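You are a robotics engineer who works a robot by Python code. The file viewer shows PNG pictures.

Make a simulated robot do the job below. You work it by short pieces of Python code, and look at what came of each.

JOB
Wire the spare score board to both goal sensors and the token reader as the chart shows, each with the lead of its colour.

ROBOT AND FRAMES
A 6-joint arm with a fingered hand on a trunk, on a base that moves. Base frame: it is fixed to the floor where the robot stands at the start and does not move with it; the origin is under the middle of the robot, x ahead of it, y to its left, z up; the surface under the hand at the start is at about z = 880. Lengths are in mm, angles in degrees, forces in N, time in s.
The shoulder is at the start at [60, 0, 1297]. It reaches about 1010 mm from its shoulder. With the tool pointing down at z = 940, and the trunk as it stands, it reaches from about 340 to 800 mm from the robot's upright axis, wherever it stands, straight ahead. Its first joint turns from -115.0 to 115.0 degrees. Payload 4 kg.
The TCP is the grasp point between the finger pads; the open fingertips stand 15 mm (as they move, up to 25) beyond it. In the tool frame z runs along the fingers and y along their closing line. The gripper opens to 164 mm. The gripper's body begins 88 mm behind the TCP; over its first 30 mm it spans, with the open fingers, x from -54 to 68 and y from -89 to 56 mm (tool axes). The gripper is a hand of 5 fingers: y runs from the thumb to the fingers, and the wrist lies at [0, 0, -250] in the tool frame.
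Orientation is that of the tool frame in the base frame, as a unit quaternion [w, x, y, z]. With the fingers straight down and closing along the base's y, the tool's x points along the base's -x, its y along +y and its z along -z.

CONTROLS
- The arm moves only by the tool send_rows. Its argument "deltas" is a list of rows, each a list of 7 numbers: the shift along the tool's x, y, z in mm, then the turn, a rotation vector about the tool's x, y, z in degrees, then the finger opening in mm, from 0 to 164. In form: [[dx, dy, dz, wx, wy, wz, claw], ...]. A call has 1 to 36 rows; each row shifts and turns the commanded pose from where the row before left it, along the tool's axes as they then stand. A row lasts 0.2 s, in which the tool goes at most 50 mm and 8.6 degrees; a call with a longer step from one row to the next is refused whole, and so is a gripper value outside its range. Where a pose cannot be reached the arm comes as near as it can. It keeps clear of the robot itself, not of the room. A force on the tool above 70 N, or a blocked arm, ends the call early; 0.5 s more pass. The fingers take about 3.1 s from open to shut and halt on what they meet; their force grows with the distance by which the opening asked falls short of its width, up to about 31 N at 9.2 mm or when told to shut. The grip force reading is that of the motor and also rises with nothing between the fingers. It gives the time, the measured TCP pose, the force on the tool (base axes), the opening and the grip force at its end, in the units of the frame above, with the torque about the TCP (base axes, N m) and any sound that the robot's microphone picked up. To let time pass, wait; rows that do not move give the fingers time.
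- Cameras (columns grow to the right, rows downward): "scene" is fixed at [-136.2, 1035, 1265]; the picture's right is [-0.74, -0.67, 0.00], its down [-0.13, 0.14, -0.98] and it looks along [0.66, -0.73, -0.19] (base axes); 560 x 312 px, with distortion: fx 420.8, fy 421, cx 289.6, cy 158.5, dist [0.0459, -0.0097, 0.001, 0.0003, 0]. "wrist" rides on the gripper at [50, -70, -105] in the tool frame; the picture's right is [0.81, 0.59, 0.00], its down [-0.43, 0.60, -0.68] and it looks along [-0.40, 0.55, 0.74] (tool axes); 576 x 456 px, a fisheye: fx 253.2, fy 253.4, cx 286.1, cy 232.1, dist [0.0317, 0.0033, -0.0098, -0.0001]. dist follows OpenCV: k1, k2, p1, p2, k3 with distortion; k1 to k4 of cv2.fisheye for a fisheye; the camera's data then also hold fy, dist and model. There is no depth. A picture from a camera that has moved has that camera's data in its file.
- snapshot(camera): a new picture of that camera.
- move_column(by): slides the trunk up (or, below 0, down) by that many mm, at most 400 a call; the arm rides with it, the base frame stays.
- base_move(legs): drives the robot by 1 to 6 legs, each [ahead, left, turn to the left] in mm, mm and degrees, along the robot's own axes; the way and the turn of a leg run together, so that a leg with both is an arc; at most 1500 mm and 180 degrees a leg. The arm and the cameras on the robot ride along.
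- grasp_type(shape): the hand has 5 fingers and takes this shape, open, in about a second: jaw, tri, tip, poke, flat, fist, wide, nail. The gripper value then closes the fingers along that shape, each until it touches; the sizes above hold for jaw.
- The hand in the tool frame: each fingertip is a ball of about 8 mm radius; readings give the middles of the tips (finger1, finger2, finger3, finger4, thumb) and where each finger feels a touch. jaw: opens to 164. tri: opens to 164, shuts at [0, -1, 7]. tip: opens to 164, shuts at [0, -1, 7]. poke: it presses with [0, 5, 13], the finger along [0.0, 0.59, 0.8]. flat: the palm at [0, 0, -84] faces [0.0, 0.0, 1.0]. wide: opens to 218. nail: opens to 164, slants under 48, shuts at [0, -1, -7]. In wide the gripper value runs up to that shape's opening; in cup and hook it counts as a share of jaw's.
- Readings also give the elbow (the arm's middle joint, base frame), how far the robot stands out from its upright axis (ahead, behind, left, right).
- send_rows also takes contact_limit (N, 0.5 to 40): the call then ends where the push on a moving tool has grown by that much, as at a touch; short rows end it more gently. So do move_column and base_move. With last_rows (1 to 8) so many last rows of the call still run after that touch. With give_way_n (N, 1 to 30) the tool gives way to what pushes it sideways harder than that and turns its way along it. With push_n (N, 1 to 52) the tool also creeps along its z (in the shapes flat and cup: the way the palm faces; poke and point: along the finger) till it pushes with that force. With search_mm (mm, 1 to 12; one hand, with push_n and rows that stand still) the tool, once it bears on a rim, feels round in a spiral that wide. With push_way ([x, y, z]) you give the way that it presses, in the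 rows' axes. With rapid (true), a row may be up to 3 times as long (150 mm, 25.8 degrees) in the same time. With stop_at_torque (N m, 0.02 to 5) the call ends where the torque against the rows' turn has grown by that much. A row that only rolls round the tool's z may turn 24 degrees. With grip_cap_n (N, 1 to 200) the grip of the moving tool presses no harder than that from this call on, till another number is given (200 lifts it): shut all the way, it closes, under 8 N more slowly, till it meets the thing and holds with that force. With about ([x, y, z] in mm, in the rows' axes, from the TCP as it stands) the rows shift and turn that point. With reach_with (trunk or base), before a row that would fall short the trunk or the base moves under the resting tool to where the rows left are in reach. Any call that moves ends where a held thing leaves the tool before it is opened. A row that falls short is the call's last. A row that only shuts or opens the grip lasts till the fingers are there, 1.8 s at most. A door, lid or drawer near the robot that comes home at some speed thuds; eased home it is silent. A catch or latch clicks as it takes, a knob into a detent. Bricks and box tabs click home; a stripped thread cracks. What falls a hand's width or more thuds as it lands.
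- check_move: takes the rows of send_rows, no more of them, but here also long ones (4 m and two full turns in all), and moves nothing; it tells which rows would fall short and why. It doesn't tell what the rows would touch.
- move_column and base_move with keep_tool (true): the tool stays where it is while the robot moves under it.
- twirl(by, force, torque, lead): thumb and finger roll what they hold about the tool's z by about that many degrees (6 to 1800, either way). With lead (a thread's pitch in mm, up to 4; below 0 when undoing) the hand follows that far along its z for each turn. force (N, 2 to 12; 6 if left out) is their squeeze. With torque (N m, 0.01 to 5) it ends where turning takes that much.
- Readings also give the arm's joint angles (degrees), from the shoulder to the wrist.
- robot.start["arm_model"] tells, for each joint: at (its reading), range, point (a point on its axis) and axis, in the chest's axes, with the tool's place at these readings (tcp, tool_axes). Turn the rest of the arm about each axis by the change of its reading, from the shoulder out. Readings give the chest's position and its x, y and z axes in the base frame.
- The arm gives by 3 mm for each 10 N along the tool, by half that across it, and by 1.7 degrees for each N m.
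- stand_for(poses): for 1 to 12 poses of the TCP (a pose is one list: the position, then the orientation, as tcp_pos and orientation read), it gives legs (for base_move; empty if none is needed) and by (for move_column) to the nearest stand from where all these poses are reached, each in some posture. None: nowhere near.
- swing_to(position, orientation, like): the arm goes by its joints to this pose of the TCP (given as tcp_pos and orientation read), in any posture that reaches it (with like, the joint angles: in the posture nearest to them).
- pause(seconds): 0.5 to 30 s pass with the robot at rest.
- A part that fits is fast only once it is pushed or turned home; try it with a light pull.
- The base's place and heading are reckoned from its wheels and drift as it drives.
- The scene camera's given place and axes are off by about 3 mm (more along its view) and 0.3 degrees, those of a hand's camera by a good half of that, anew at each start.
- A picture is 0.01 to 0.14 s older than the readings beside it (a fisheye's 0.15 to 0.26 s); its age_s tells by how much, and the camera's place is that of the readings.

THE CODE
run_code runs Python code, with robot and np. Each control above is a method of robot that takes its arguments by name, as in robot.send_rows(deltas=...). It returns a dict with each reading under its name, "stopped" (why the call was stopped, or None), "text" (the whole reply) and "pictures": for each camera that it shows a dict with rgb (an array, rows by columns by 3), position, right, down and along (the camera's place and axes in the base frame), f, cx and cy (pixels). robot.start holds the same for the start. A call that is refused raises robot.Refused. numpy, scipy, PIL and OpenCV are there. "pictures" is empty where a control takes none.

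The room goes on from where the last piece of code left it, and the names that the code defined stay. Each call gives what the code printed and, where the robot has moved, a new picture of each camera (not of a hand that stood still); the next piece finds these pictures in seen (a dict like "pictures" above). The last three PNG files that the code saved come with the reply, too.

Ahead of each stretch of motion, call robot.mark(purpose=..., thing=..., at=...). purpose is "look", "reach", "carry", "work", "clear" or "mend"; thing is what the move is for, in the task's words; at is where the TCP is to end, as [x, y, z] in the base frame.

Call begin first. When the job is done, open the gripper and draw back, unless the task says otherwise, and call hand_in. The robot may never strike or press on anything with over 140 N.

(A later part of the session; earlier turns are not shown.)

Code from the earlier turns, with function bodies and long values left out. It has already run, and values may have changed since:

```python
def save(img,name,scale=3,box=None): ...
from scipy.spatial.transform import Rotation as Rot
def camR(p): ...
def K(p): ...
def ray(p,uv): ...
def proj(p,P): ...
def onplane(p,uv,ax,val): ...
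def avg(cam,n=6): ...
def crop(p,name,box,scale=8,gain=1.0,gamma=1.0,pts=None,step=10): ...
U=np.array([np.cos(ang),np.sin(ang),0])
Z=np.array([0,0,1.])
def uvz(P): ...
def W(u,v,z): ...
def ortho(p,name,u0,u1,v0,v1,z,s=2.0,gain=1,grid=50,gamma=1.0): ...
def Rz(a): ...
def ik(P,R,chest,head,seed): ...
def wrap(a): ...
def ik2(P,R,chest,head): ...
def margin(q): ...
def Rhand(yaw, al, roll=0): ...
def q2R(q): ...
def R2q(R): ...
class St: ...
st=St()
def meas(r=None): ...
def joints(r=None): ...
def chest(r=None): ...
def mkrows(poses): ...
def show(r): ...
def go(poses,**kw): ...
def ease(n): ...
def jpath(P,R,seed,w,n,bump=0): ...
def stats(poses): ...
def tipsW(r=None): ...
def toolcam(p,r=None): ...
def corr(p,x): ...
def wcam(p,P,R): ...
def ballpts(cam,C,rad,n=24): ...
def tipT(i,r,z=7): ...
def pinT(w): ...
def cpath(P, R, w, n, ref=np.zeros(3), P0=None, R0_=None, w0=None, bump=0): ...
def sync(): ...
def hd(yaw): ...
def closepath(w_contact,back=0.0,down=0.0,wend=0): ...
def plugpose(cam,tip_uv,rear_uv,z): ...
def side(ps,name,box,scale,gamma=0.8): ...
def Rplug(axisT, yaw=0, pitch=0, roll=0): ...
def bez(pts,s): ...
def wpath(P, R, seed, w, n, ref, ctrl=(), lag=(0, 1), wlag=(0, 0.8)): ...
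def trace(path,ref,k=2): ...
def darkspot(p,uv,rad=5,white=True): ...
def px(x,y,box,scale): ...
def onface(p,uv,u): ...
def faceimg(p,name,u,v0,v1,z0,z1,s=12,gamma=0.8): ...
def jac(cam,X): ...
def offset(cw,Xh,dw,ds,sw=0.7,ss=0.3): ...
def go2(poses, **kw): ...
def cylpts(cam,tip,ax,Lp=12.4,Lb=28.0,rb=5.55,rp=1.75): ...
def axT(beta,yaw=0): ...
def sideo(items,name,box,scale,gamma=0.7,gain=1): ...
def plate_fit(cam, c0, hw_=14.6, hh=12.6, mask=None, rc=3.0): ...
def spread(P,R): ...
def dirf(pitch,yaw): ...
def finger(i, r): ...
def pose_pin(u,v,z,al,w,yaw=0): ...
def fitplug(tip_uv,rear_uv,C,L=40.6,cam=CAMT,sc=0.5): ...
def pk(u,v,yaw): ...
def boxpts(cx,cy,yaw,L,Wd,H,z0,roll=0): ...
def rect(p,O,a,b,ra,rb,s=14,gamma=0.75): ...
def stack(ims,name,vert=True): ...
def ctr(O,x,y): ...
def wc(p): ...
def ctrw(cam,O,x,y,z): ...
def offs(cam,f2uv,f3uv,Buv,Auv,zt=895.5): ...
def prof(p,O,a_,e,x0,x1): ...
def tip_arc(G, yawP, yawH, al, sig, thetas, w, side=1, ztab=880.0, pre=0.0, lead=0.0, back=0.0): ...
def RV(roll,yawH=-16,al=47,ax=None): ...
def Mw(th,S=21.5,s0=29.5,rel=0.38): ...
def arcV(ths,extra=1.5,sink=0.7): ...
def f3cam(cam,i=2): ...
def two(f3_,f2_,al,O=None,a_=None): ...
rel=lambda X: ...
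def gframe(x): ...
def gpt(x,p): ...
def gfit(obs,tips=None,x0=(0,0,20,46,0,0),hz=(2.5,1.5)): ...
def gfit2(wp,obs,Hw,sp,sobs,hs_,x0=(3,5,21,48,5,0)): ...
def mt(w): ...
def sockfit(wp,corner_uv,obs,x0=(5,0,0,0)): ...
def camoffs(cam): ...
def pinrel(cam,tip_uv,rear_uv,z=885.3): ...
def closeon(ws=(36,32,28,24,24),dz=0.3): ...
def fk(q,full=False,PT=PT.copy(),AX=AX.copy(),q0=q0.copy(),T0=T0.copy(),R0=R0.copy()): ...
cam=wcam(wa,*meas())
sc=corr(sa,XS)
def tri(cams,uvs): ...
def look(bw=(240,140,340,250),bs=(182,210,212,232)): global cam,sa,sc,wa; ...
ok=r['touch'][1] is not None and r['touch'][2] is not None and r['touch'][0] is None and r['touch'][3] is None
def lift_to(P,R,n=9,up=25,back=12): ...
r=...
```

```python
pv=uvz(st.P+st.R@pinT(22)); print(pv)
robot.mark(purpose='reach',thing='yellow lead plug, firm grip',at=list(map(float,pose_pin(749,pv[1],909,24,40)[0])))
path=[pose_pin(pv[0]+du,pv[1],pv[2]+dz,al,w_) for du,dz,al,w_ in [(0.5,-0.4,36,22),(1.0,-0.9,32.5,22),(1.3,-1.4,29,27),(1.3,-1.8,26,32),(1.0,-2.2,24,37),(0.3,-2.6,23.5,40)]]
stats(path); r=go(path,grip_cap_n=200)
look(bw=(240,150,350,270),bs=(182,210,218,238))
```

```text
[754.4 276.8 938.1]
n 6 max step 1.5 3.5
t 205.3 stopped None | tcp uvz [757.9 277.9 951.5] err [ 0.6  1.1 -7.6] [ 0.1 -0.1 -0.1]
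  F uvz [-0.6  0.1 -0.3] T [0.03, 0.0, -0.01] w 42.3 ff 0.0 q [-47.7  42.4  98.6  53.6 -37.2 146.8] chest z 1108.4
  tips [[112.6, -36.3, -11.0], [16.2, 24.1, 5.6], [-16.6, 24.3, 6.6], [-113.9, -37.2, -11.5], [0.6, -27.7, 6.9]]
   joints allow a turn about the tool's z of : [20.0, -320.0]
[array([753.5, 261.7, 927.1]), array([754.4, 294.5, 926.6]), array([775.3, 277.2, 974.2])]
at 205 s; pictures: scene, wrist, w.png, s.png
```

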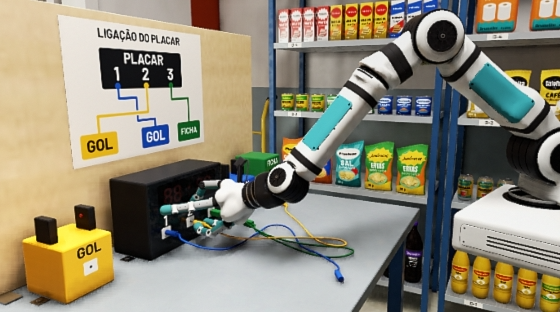

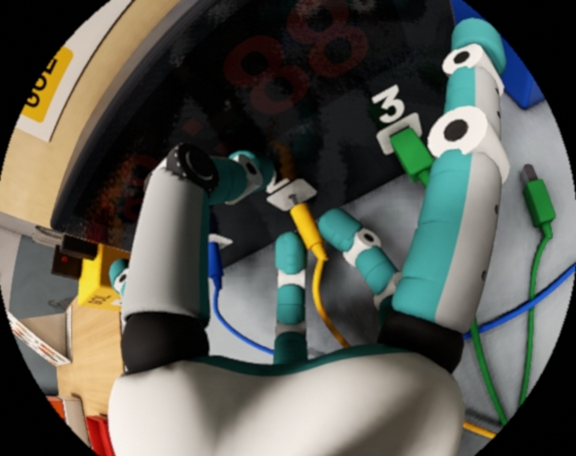

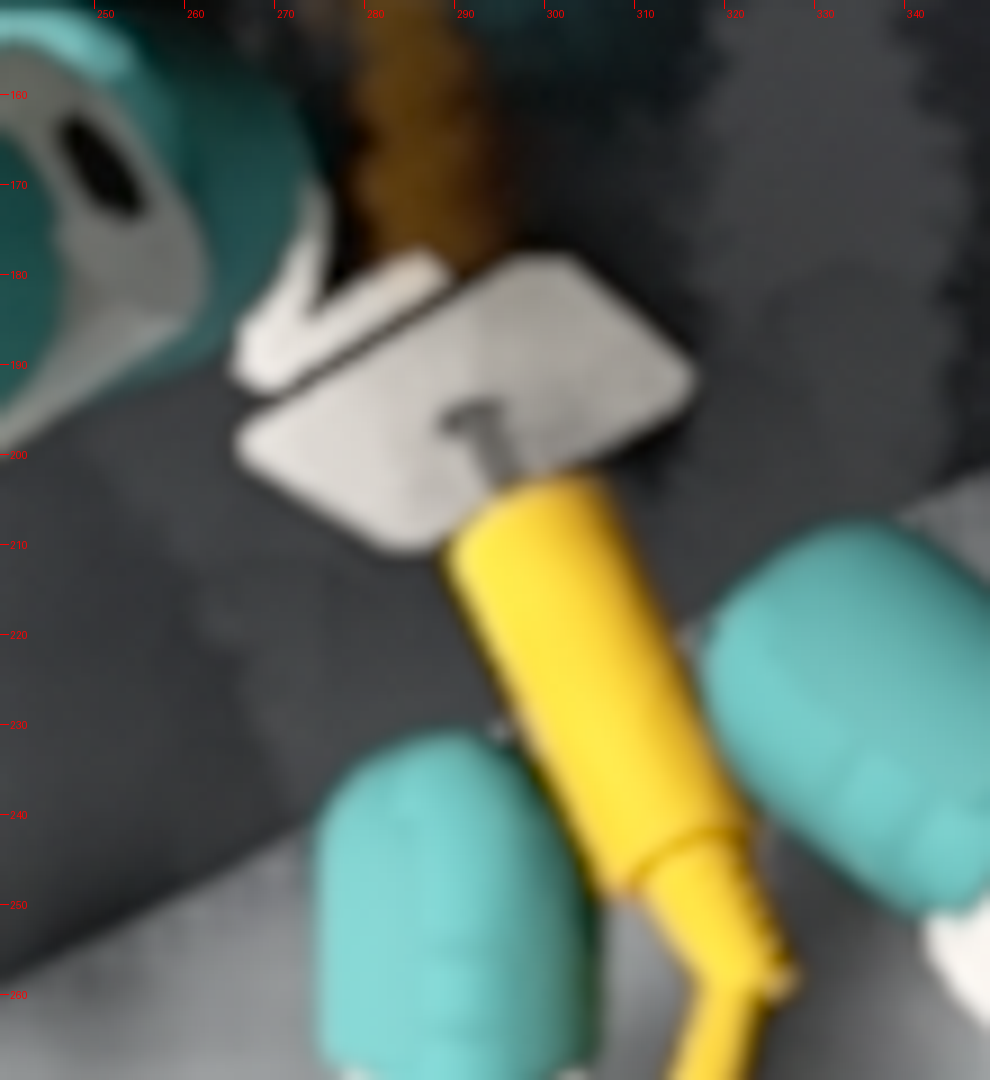

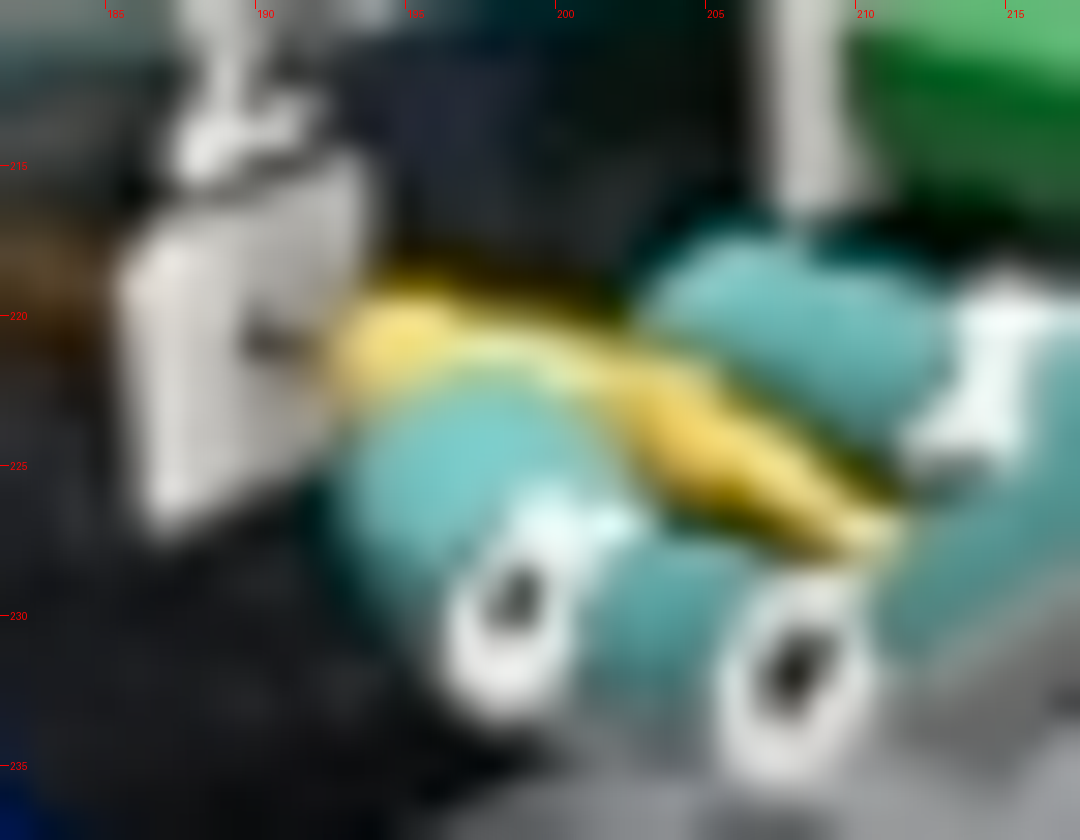

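```python
H,e=tri([cam,sc],[(292,195.7),(190,220.8)]); print('hole',uvz(H).round(1),e)
F,e=tri([cam,sc],[(297.8,208),(193.3,221.4)]); print('front',uvz(F).round(1),e)
Rr,e=tri([cam,sc],[(315,246),(203,223.4)]); print('rear',uvz(Rr).round(1),e)
T_=tipsW(); print(proj(sc,T_[2]),proj(sc,T_[1]),proj(cam,T_[2]),proj(cam,T_[1]))
print(uvz(st.P+st.R@pinT(40)))
```

```text
hole [784.9 280.4 928.1] [array([1.9, 1.6]), array([-0.5, -0.4])]
front [775.1 279.7 927.5] [array([1.2, 1. ]), array([-0.4, -0.3])]
rear [747.5 277.7 925.7] [array([0.1, 0.1]), array([-0., -0.])]
[[195.98841805 224.80803683]] [[205.14892694 220.37378541]] [[288.80327171 247.2139628 ]] [[334.22658445 225.17924119]]
[754.7 276.8 935.5]
at 205 s; pictures: none, as the robot has not moved
```

```python
R=Rhand(0,18.5); P=W(750.4,277.2,933.0)
c,h=chest(); q,e=ik(P,R,c,h,joints()); print(q.round(0),margin(q))
path=cpath(P,R,40,6); path[-1]=(path[-1][0],path[-1][1],35)
stats(path); r=go(path)
look(bw=(230,150,340,270),bs=(182,205,218,238))
```

```text
[-48.  46. 100.  47. -45. 155.] 17.427561109846863
n 6 max step 6.0 1.1
t 207.0 stopped None | tcp uvz [750.3 280.1 926.4] err [-0.1  2.9 -6.6] [0.1 0.2 0.1]
  F uvz [-1.4  0.7  0. ] T [0.01, -0.03, 0.02] w 38.7 ff 0.1 q [-48.5  46.7  99.5  46.5 -44.9 155. ] chest z 1108.4
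  tips [[113.1, -35.6, -11.0], [15.5, 22.0, 5.6], [-15.8, 21.8, 5.9], [-112.4, -36.9, -9.3], [0.2, -25.2, 6.8]]
   joints allow a turn about the tool's z of : [10.0, -320.0]
[array([748.6, 264.7, 903.7]), array([748.9, 296. , 903.9]), array([764.8, 279.9, 948.1])]
at 207 s; pictures: scene, wrist, w.png, s.png
```

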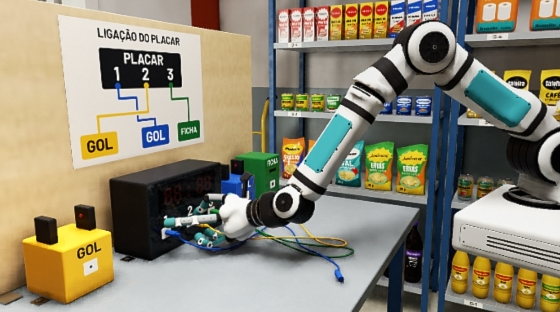

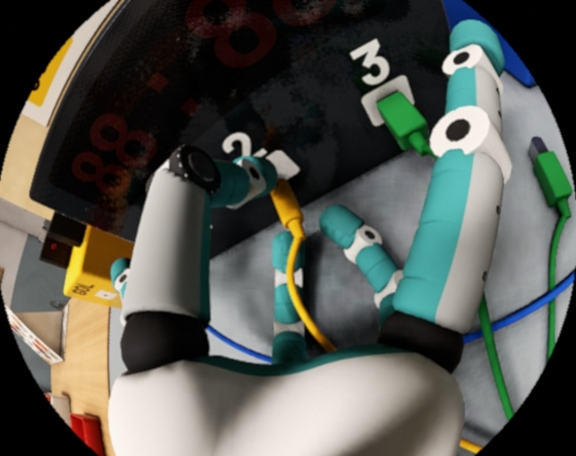

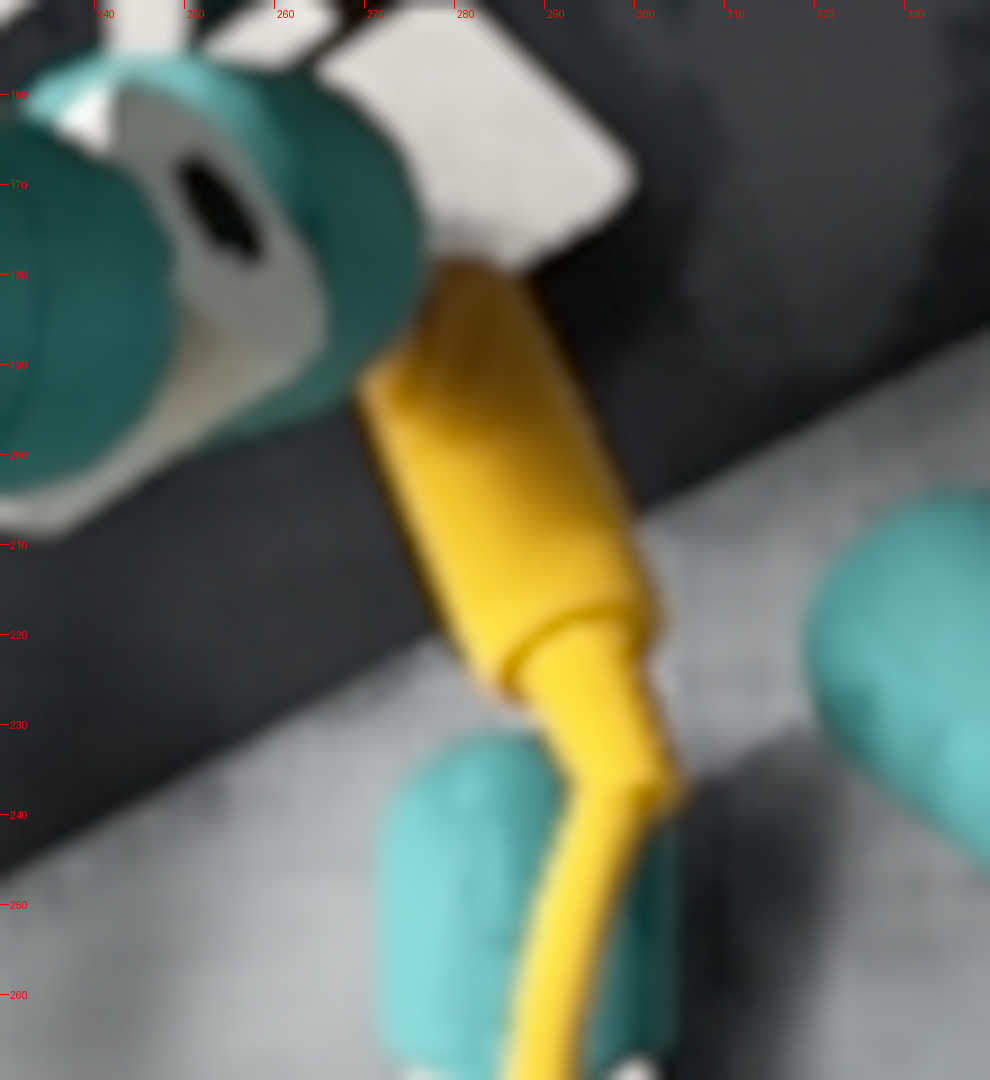

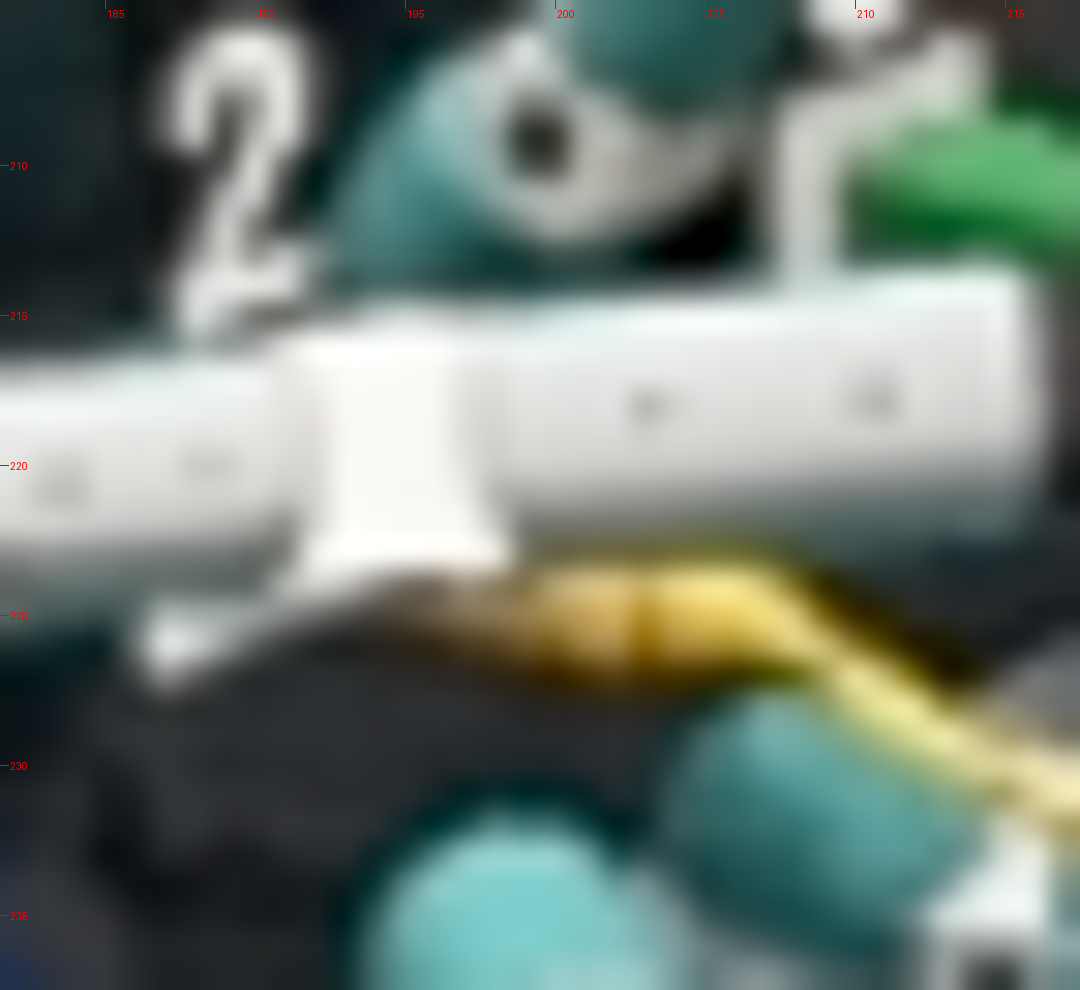

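```python
print(proj(cam,Rr), proj(cam,F))
Pm,Rm=meas(); X=onface(cam,[(293,222)],747.5)[0]; print(uvz(X).round(1), (Rm.T@(X-Pm)).round(1))
P=st.P+W(0.8,-1.3,0.4)
r=go([(st.P+(P-st.P)*0.5,st.R,28),(P,st.R,21),(P,st.R,15),(P,st.R,10),(P,st.R,0)],grip_cap_n=200)
look(bw=(230,150,340,270),bs=(182,205,218,238))
```

```text
[[293.16507748 220.37063412]] [[279.3004268  183.01483539]]
[747.5 278.5 924.6] [ 1.6  2.6 -2. ]
t 209.5 stopped None | tcp uvz [751.5 278.  926.7] err [ 0.3  2.1 -6.7] [ 0.1 -0.   0. ]
  F uvz [-1.6  0.   2.4] T [0.01, -0.11, -0.03] w 18.6 ff 31.3 q [-48.5  46.6  99.5  46.4 -44.9 155.1] chest z 1108.4
  tips [[98.8, -32.4, 0.1], [6.6, 8.5, 3.8], [-7.8, 10.2, 4.1], [-100.6, -32.2, -0.6], [-0.4, -10.1, 3.1]]
   mean force : [0.12, 0.13, 1.62]
   touch : [None, [3.7, 5.9, 2.7], [-5.4, 6.4, 2.8], None, [-0.2, -6.1, 5.0]]
   joints allow a turn about the tool's z of : [10.0, -320.0]
[array([752.5, 271.4, 917.4]), array([752.2, 285.8, 915.7]), array([757.7, 278.4, 935.3])]
at 209 s; pictures: scene, wrist, w.png, s.png
```

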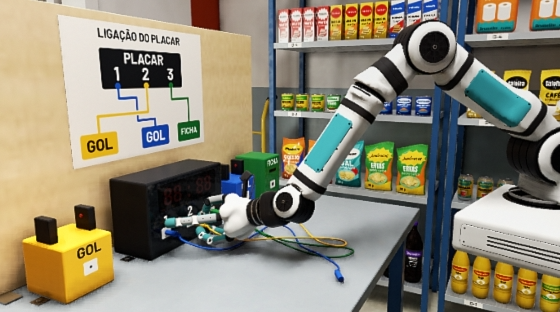

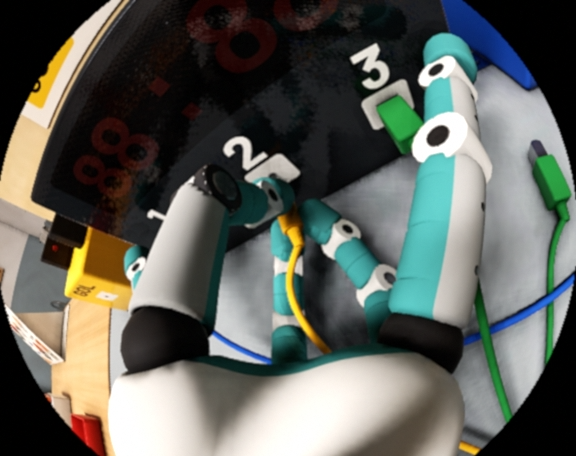

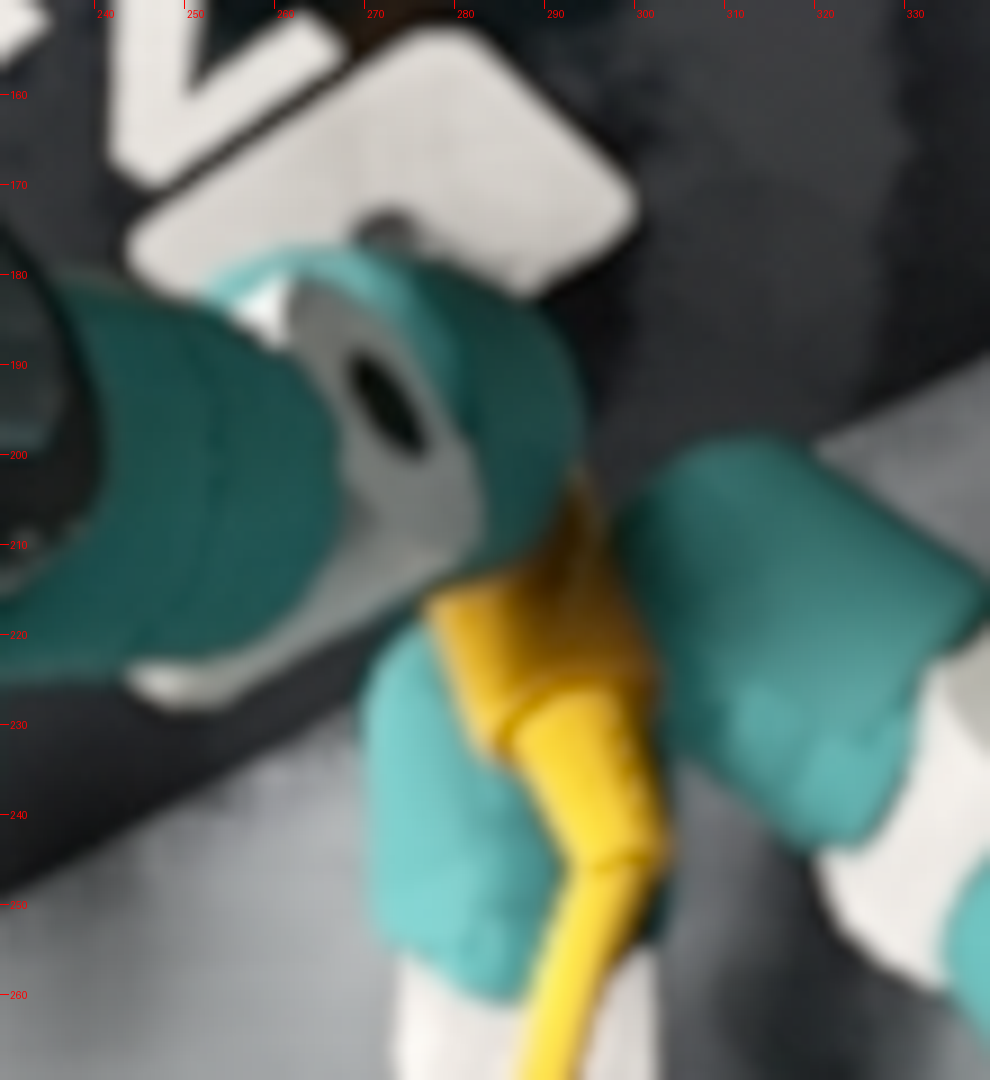

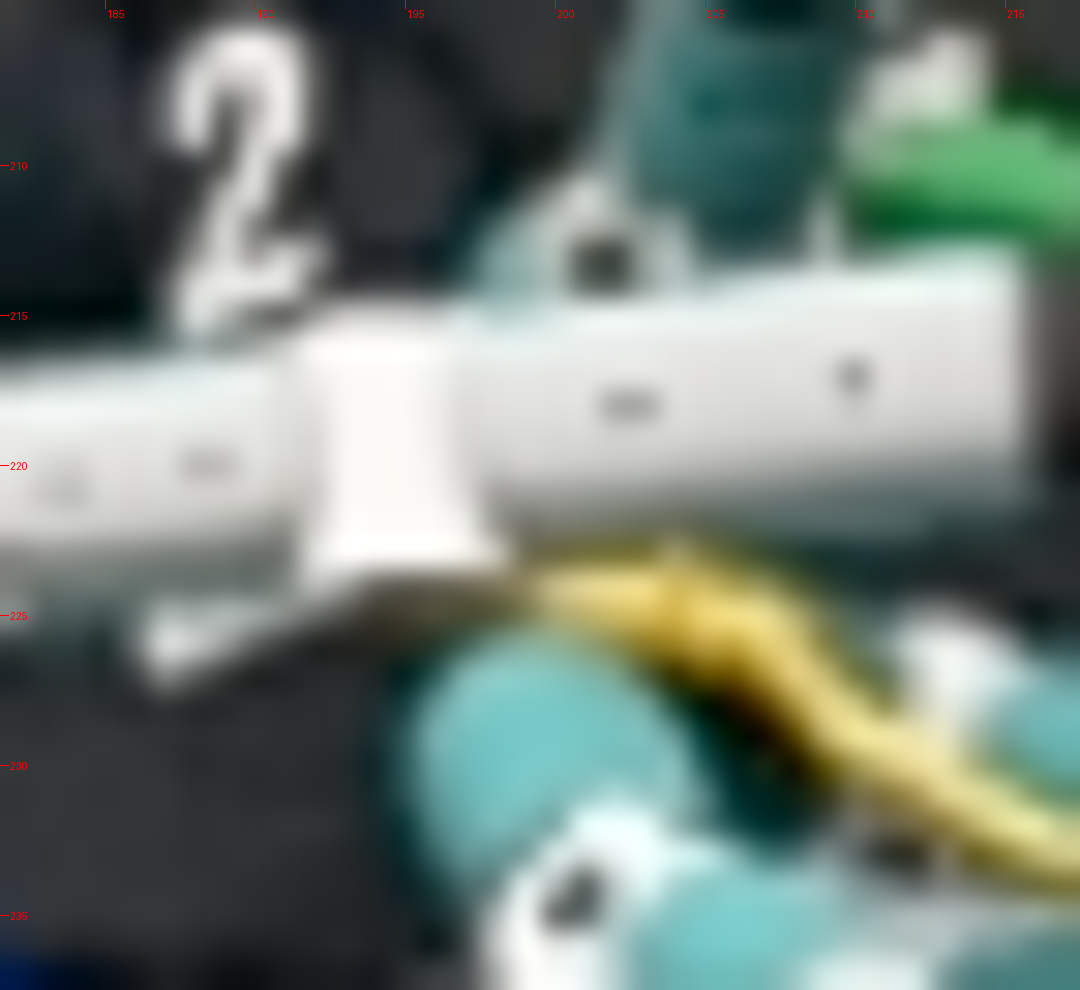

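```python
robot.mark(purpose='work',thing='yellow lead plug into board socket 2',at=list(map(float,st.P+W(15,0,-4))))
P=st.P.copy()
r=go2([(P+W(du,dv,dz),st.R,0) for du,dv,dz in [(3,0.3,1.2),(6,0.5,2),(9,0.5,2.2),(12,0.5,2.2),(15,0.5,2.2),(18,0.5,2.2),(21,0.5,2.2)]],contact_limit=22)
print(r['text'][-600:])
look(bw=(230,150,340,270),bs=(182,205,218,238))
```

```text
t 211.2 stopped None | tcp uvz [763.5 279.  932.1] err [-8.7  2.6 -3.5] [0.  0.1 0.2]
  F uvz [-15.9  -0.4   6.1] T [-0.01, -0.01, -0.02] w 19.4 ff 31.2 q [-47.7  47.5  96.8  46.8 -43.2 153.5] chest z 1107.0
  tips [[99.7, -31.9, 0.2], [6.0, 10.1, 4.1], [-7.3, 11.6, 4.4], [-95.3, -31.0, 2.6], [0.4, -8.6, 1.6]]
   touch : [None, [3.2, 5.8, 2.1], [-4.9, 8.3, 3.6], None, [-1.8, -4.3, 2.7]]
   joints allow a turn about the tool's z of : [20.0, -320.0]

finger_force: 31.2
shape: tri
fingertips: [[99.7, -31.9, 0.2], [6.0, 10.1, 4.1], [-7.3, 11.6, 4.4], [-95.3, -31.0, 2.6], [0.4, -8.6, 1.6]]
touch: [-, [3.2, 5.8, 2.1], [-4.9, 8.3, 3.6], -, [-1.8, -4.3, 2.7]]
joint angles: [-47.7, 47.5, 0.0, 96.8, 46.8, -43.2, 153.5]
elbow: [252.9, 211.5, 1314.5]
joints allow a turn about the tool's z of: [20.0, -320.0]
trunk travel left (down, up): [-637.0, 353.0]
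robot x, y, heading: [1.3, 2.0, -0.0]
stands out: [708.0, 308.0, 584.0, 308.0]
chest position: [-1.0, 1.3, 1107.0]
chest axes: [[1.0, 0.0001, 0.0009], [-0.0001, 1.0, -0.0016], [-0.0009, 0.0016, 1.0]]
[array([764.1, 273. , 921.2]), array([763.9, 286.3, 919.7]), array([767.7, 278.6, 939.7])]
at 211 s; pictures: scene, wrist, w.png, s.png
```

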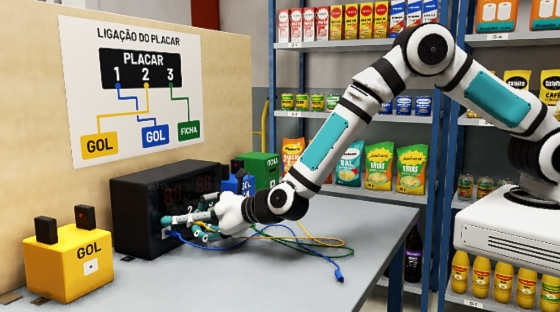

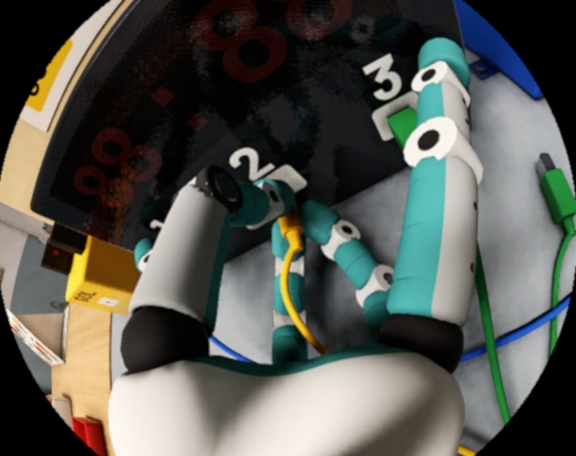

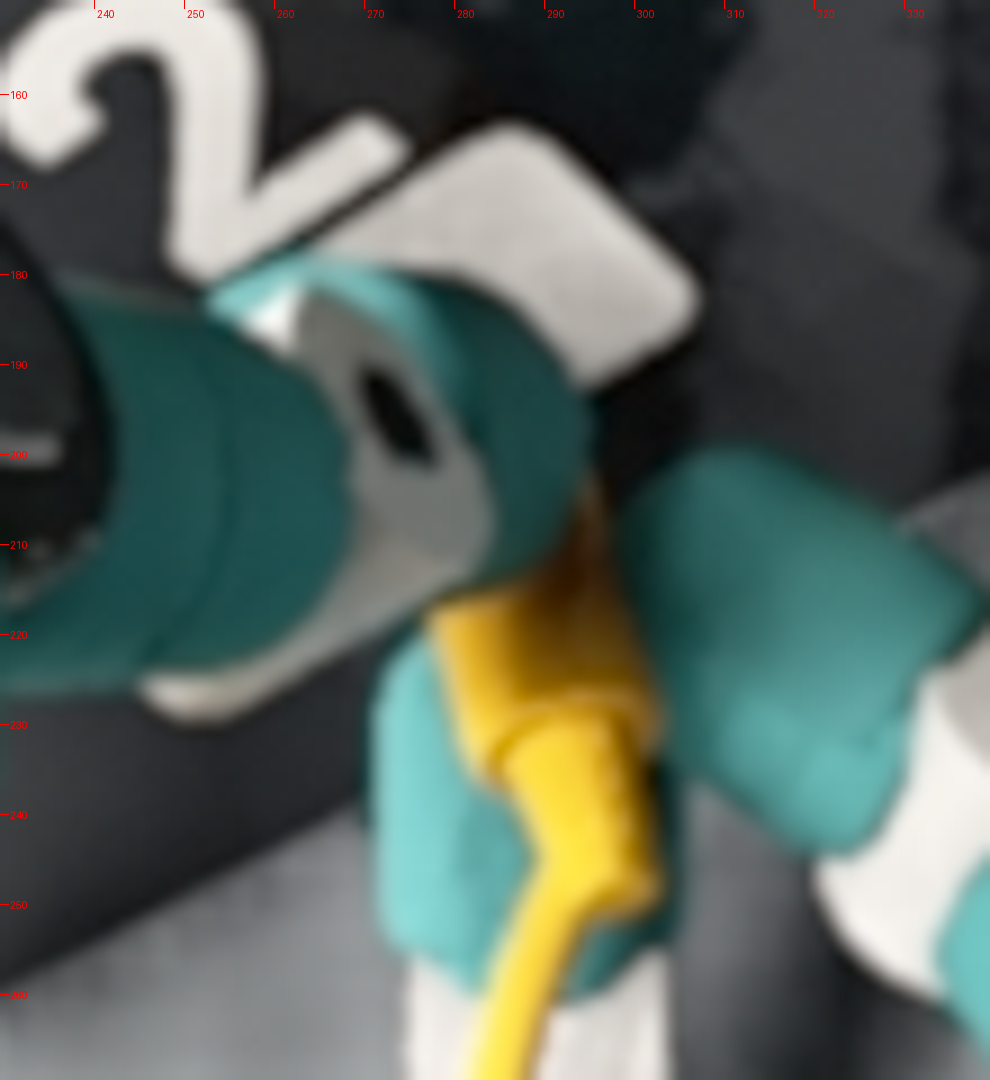

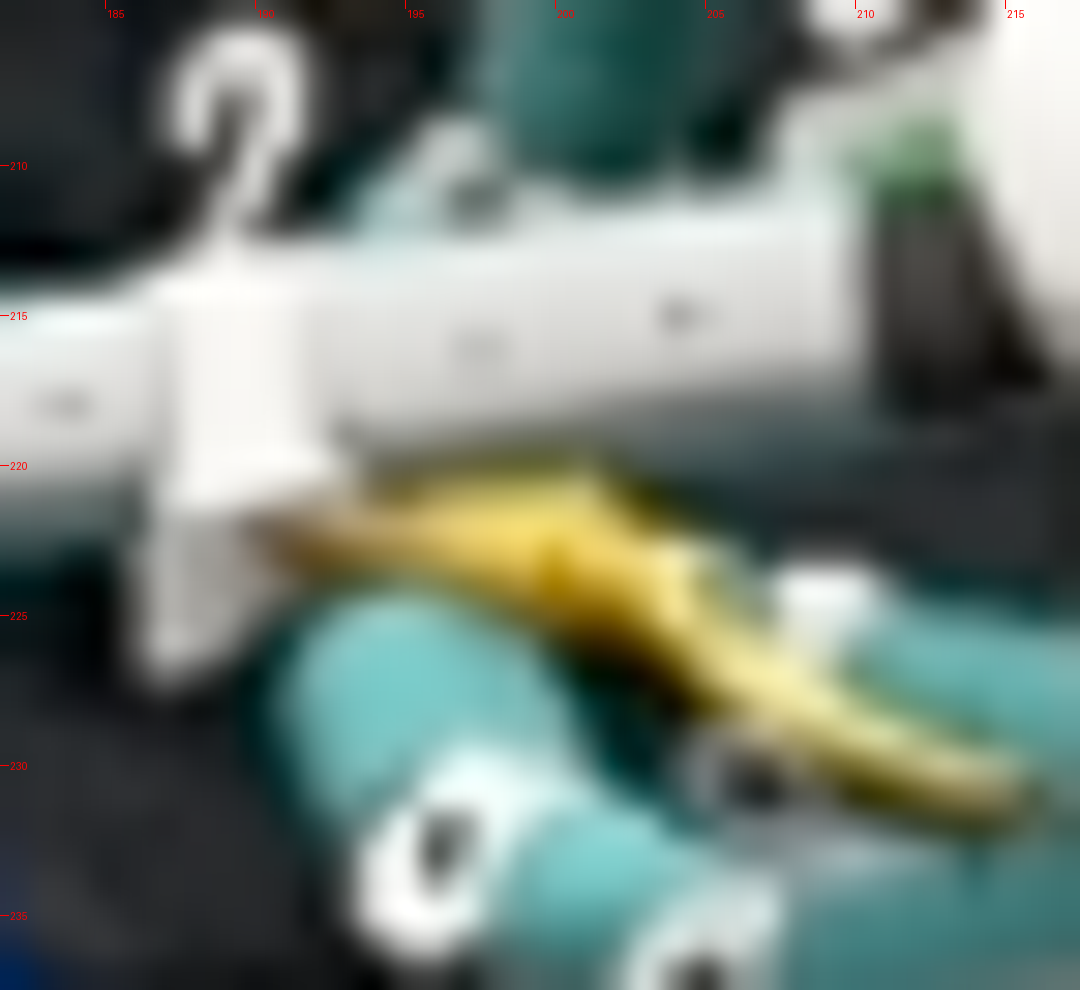

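```python
P=st.P.copy()
r=go2([(P+W(du,0,-0.15*du),st.R,0) for du in (2,4,6,7.5)],contact_limit=11)
print([l for l in r['text'].split('\n') if 'sound' in l or 'snap' in l or 'click' in l])
look(bw=(230,150,340,270),bs=(182,205,218,238))
```

```text
t 212.8 stopped stopped in row 4: the force on the tool changed by as much as was asked; the commanded pose now lies on the row's line, as far along as the tool got | tcp uvz [767.3 279.6 932.3] err [-12.4   3.2  -2.2] [ 0.1 -0.4  0.3]
  F uvz [-9.2 -0.9  5. ] T [0.02, -0.08, 0.01] w 19.5 ff 30.8 q [-47.6  47.8  96.6  46.  -43.6 154. ] chest z 1108.2
  tips [[99.9, -32.3, -0.6], [7.6, 9.0, 4.4], [-7.3, 11.6, 4.4], [-95.3, -29.5, 3.2], [0.4, -8.6, 1.6]]
   touch : [[100.8, -34.3, 6.3], [2.9, 5.7, 1.8], [-5.6, 7.7, 3.5], [-94.3, -32.3, 9.8], [-0.5, -4.1, 2.7]]
   joints allow a turn about the tool's z of : [20.0, -320.0]
   heard : snap
   stopped in row 4 : the force on the tool changed by as much as was asked; the commanded pose now lies on the row's line, as far along as the tool got
['heard: snap']
[array([768.7, 272. , 922.4]), array([767.8, 286.9, 919.9]), array([771.5, 279.2, 940. ])]
at 213 s; pictures: scene, wrist, w.png, s.png
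```

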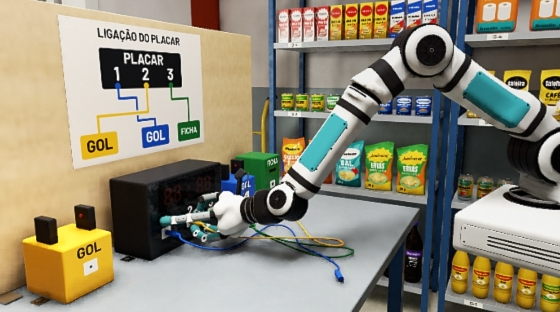

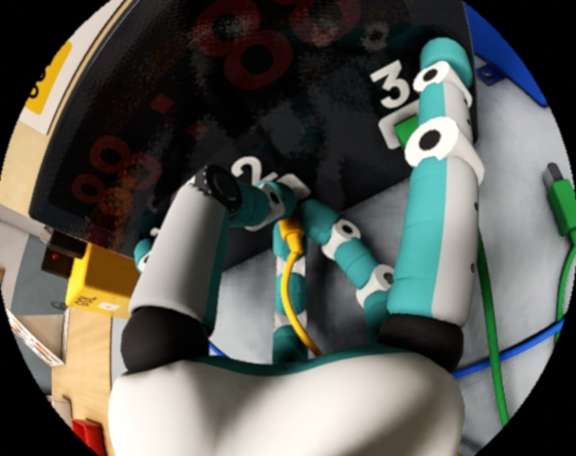

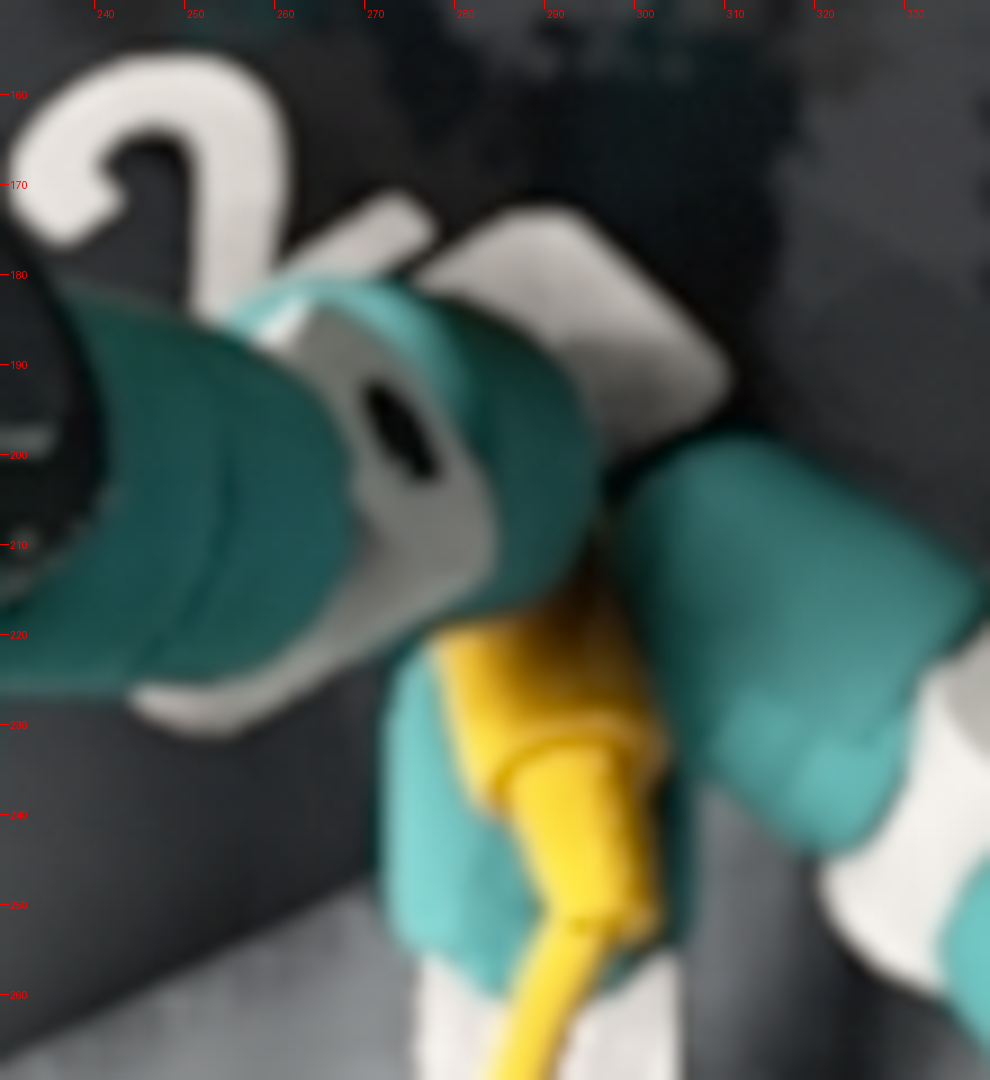

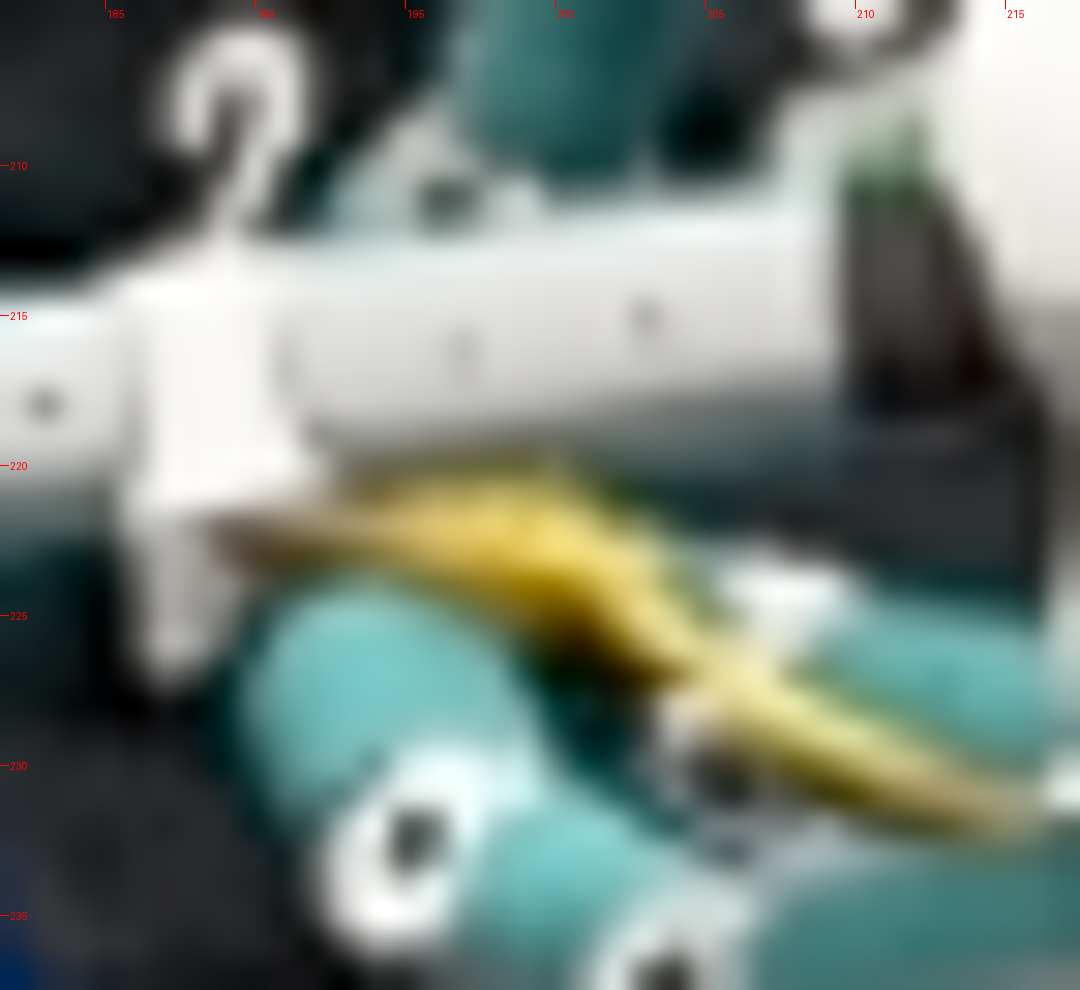

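```python
sync(); P=st.P.copy()
r=go2([(P+W(-du,0,0.1*du),st.R,0) for du in (3,6,8,9.5)],contact_limit=14)
look(bw=(230,150,340,270),bs=(182,205,218,238))
```

```text
t 214.1 stopped None | tcp uvz [764.9 279.1 932.2] err [ 7.2 -0.5 -1. ] [ 0.2 -0.2 -0.2]
  F uvz [7.7 3.4 2.3] T [0.01, -0.09, 0.01] w 18.7 ff 31.1 q [-47.8  47.3  97.3  46.3 -44.2 154.1] chest z 1108.2
  tips [[98.2, -30.5, 1.1], [6.1, 9.0, 4.4], [-7.0, 10.5, 4.5], [-95.3, -29.5, 3.2], [-0.4, -8.6, 2.2]]
   touch : [None, [3.3, 6.3, 3.2], [-4.8, 6.9, 2.9], None, [-1.6, -3.5, 3.5]]
   joints allow a turn about the tool's z of : [20.0, -320.0]
[array([766.4, 273. , 922.3]), array([766. , 286.1, 920.8]), array([769.7, 279.5, 939.7])]
at 214 s; pictures: scene, wrist, w.png, s.png
```

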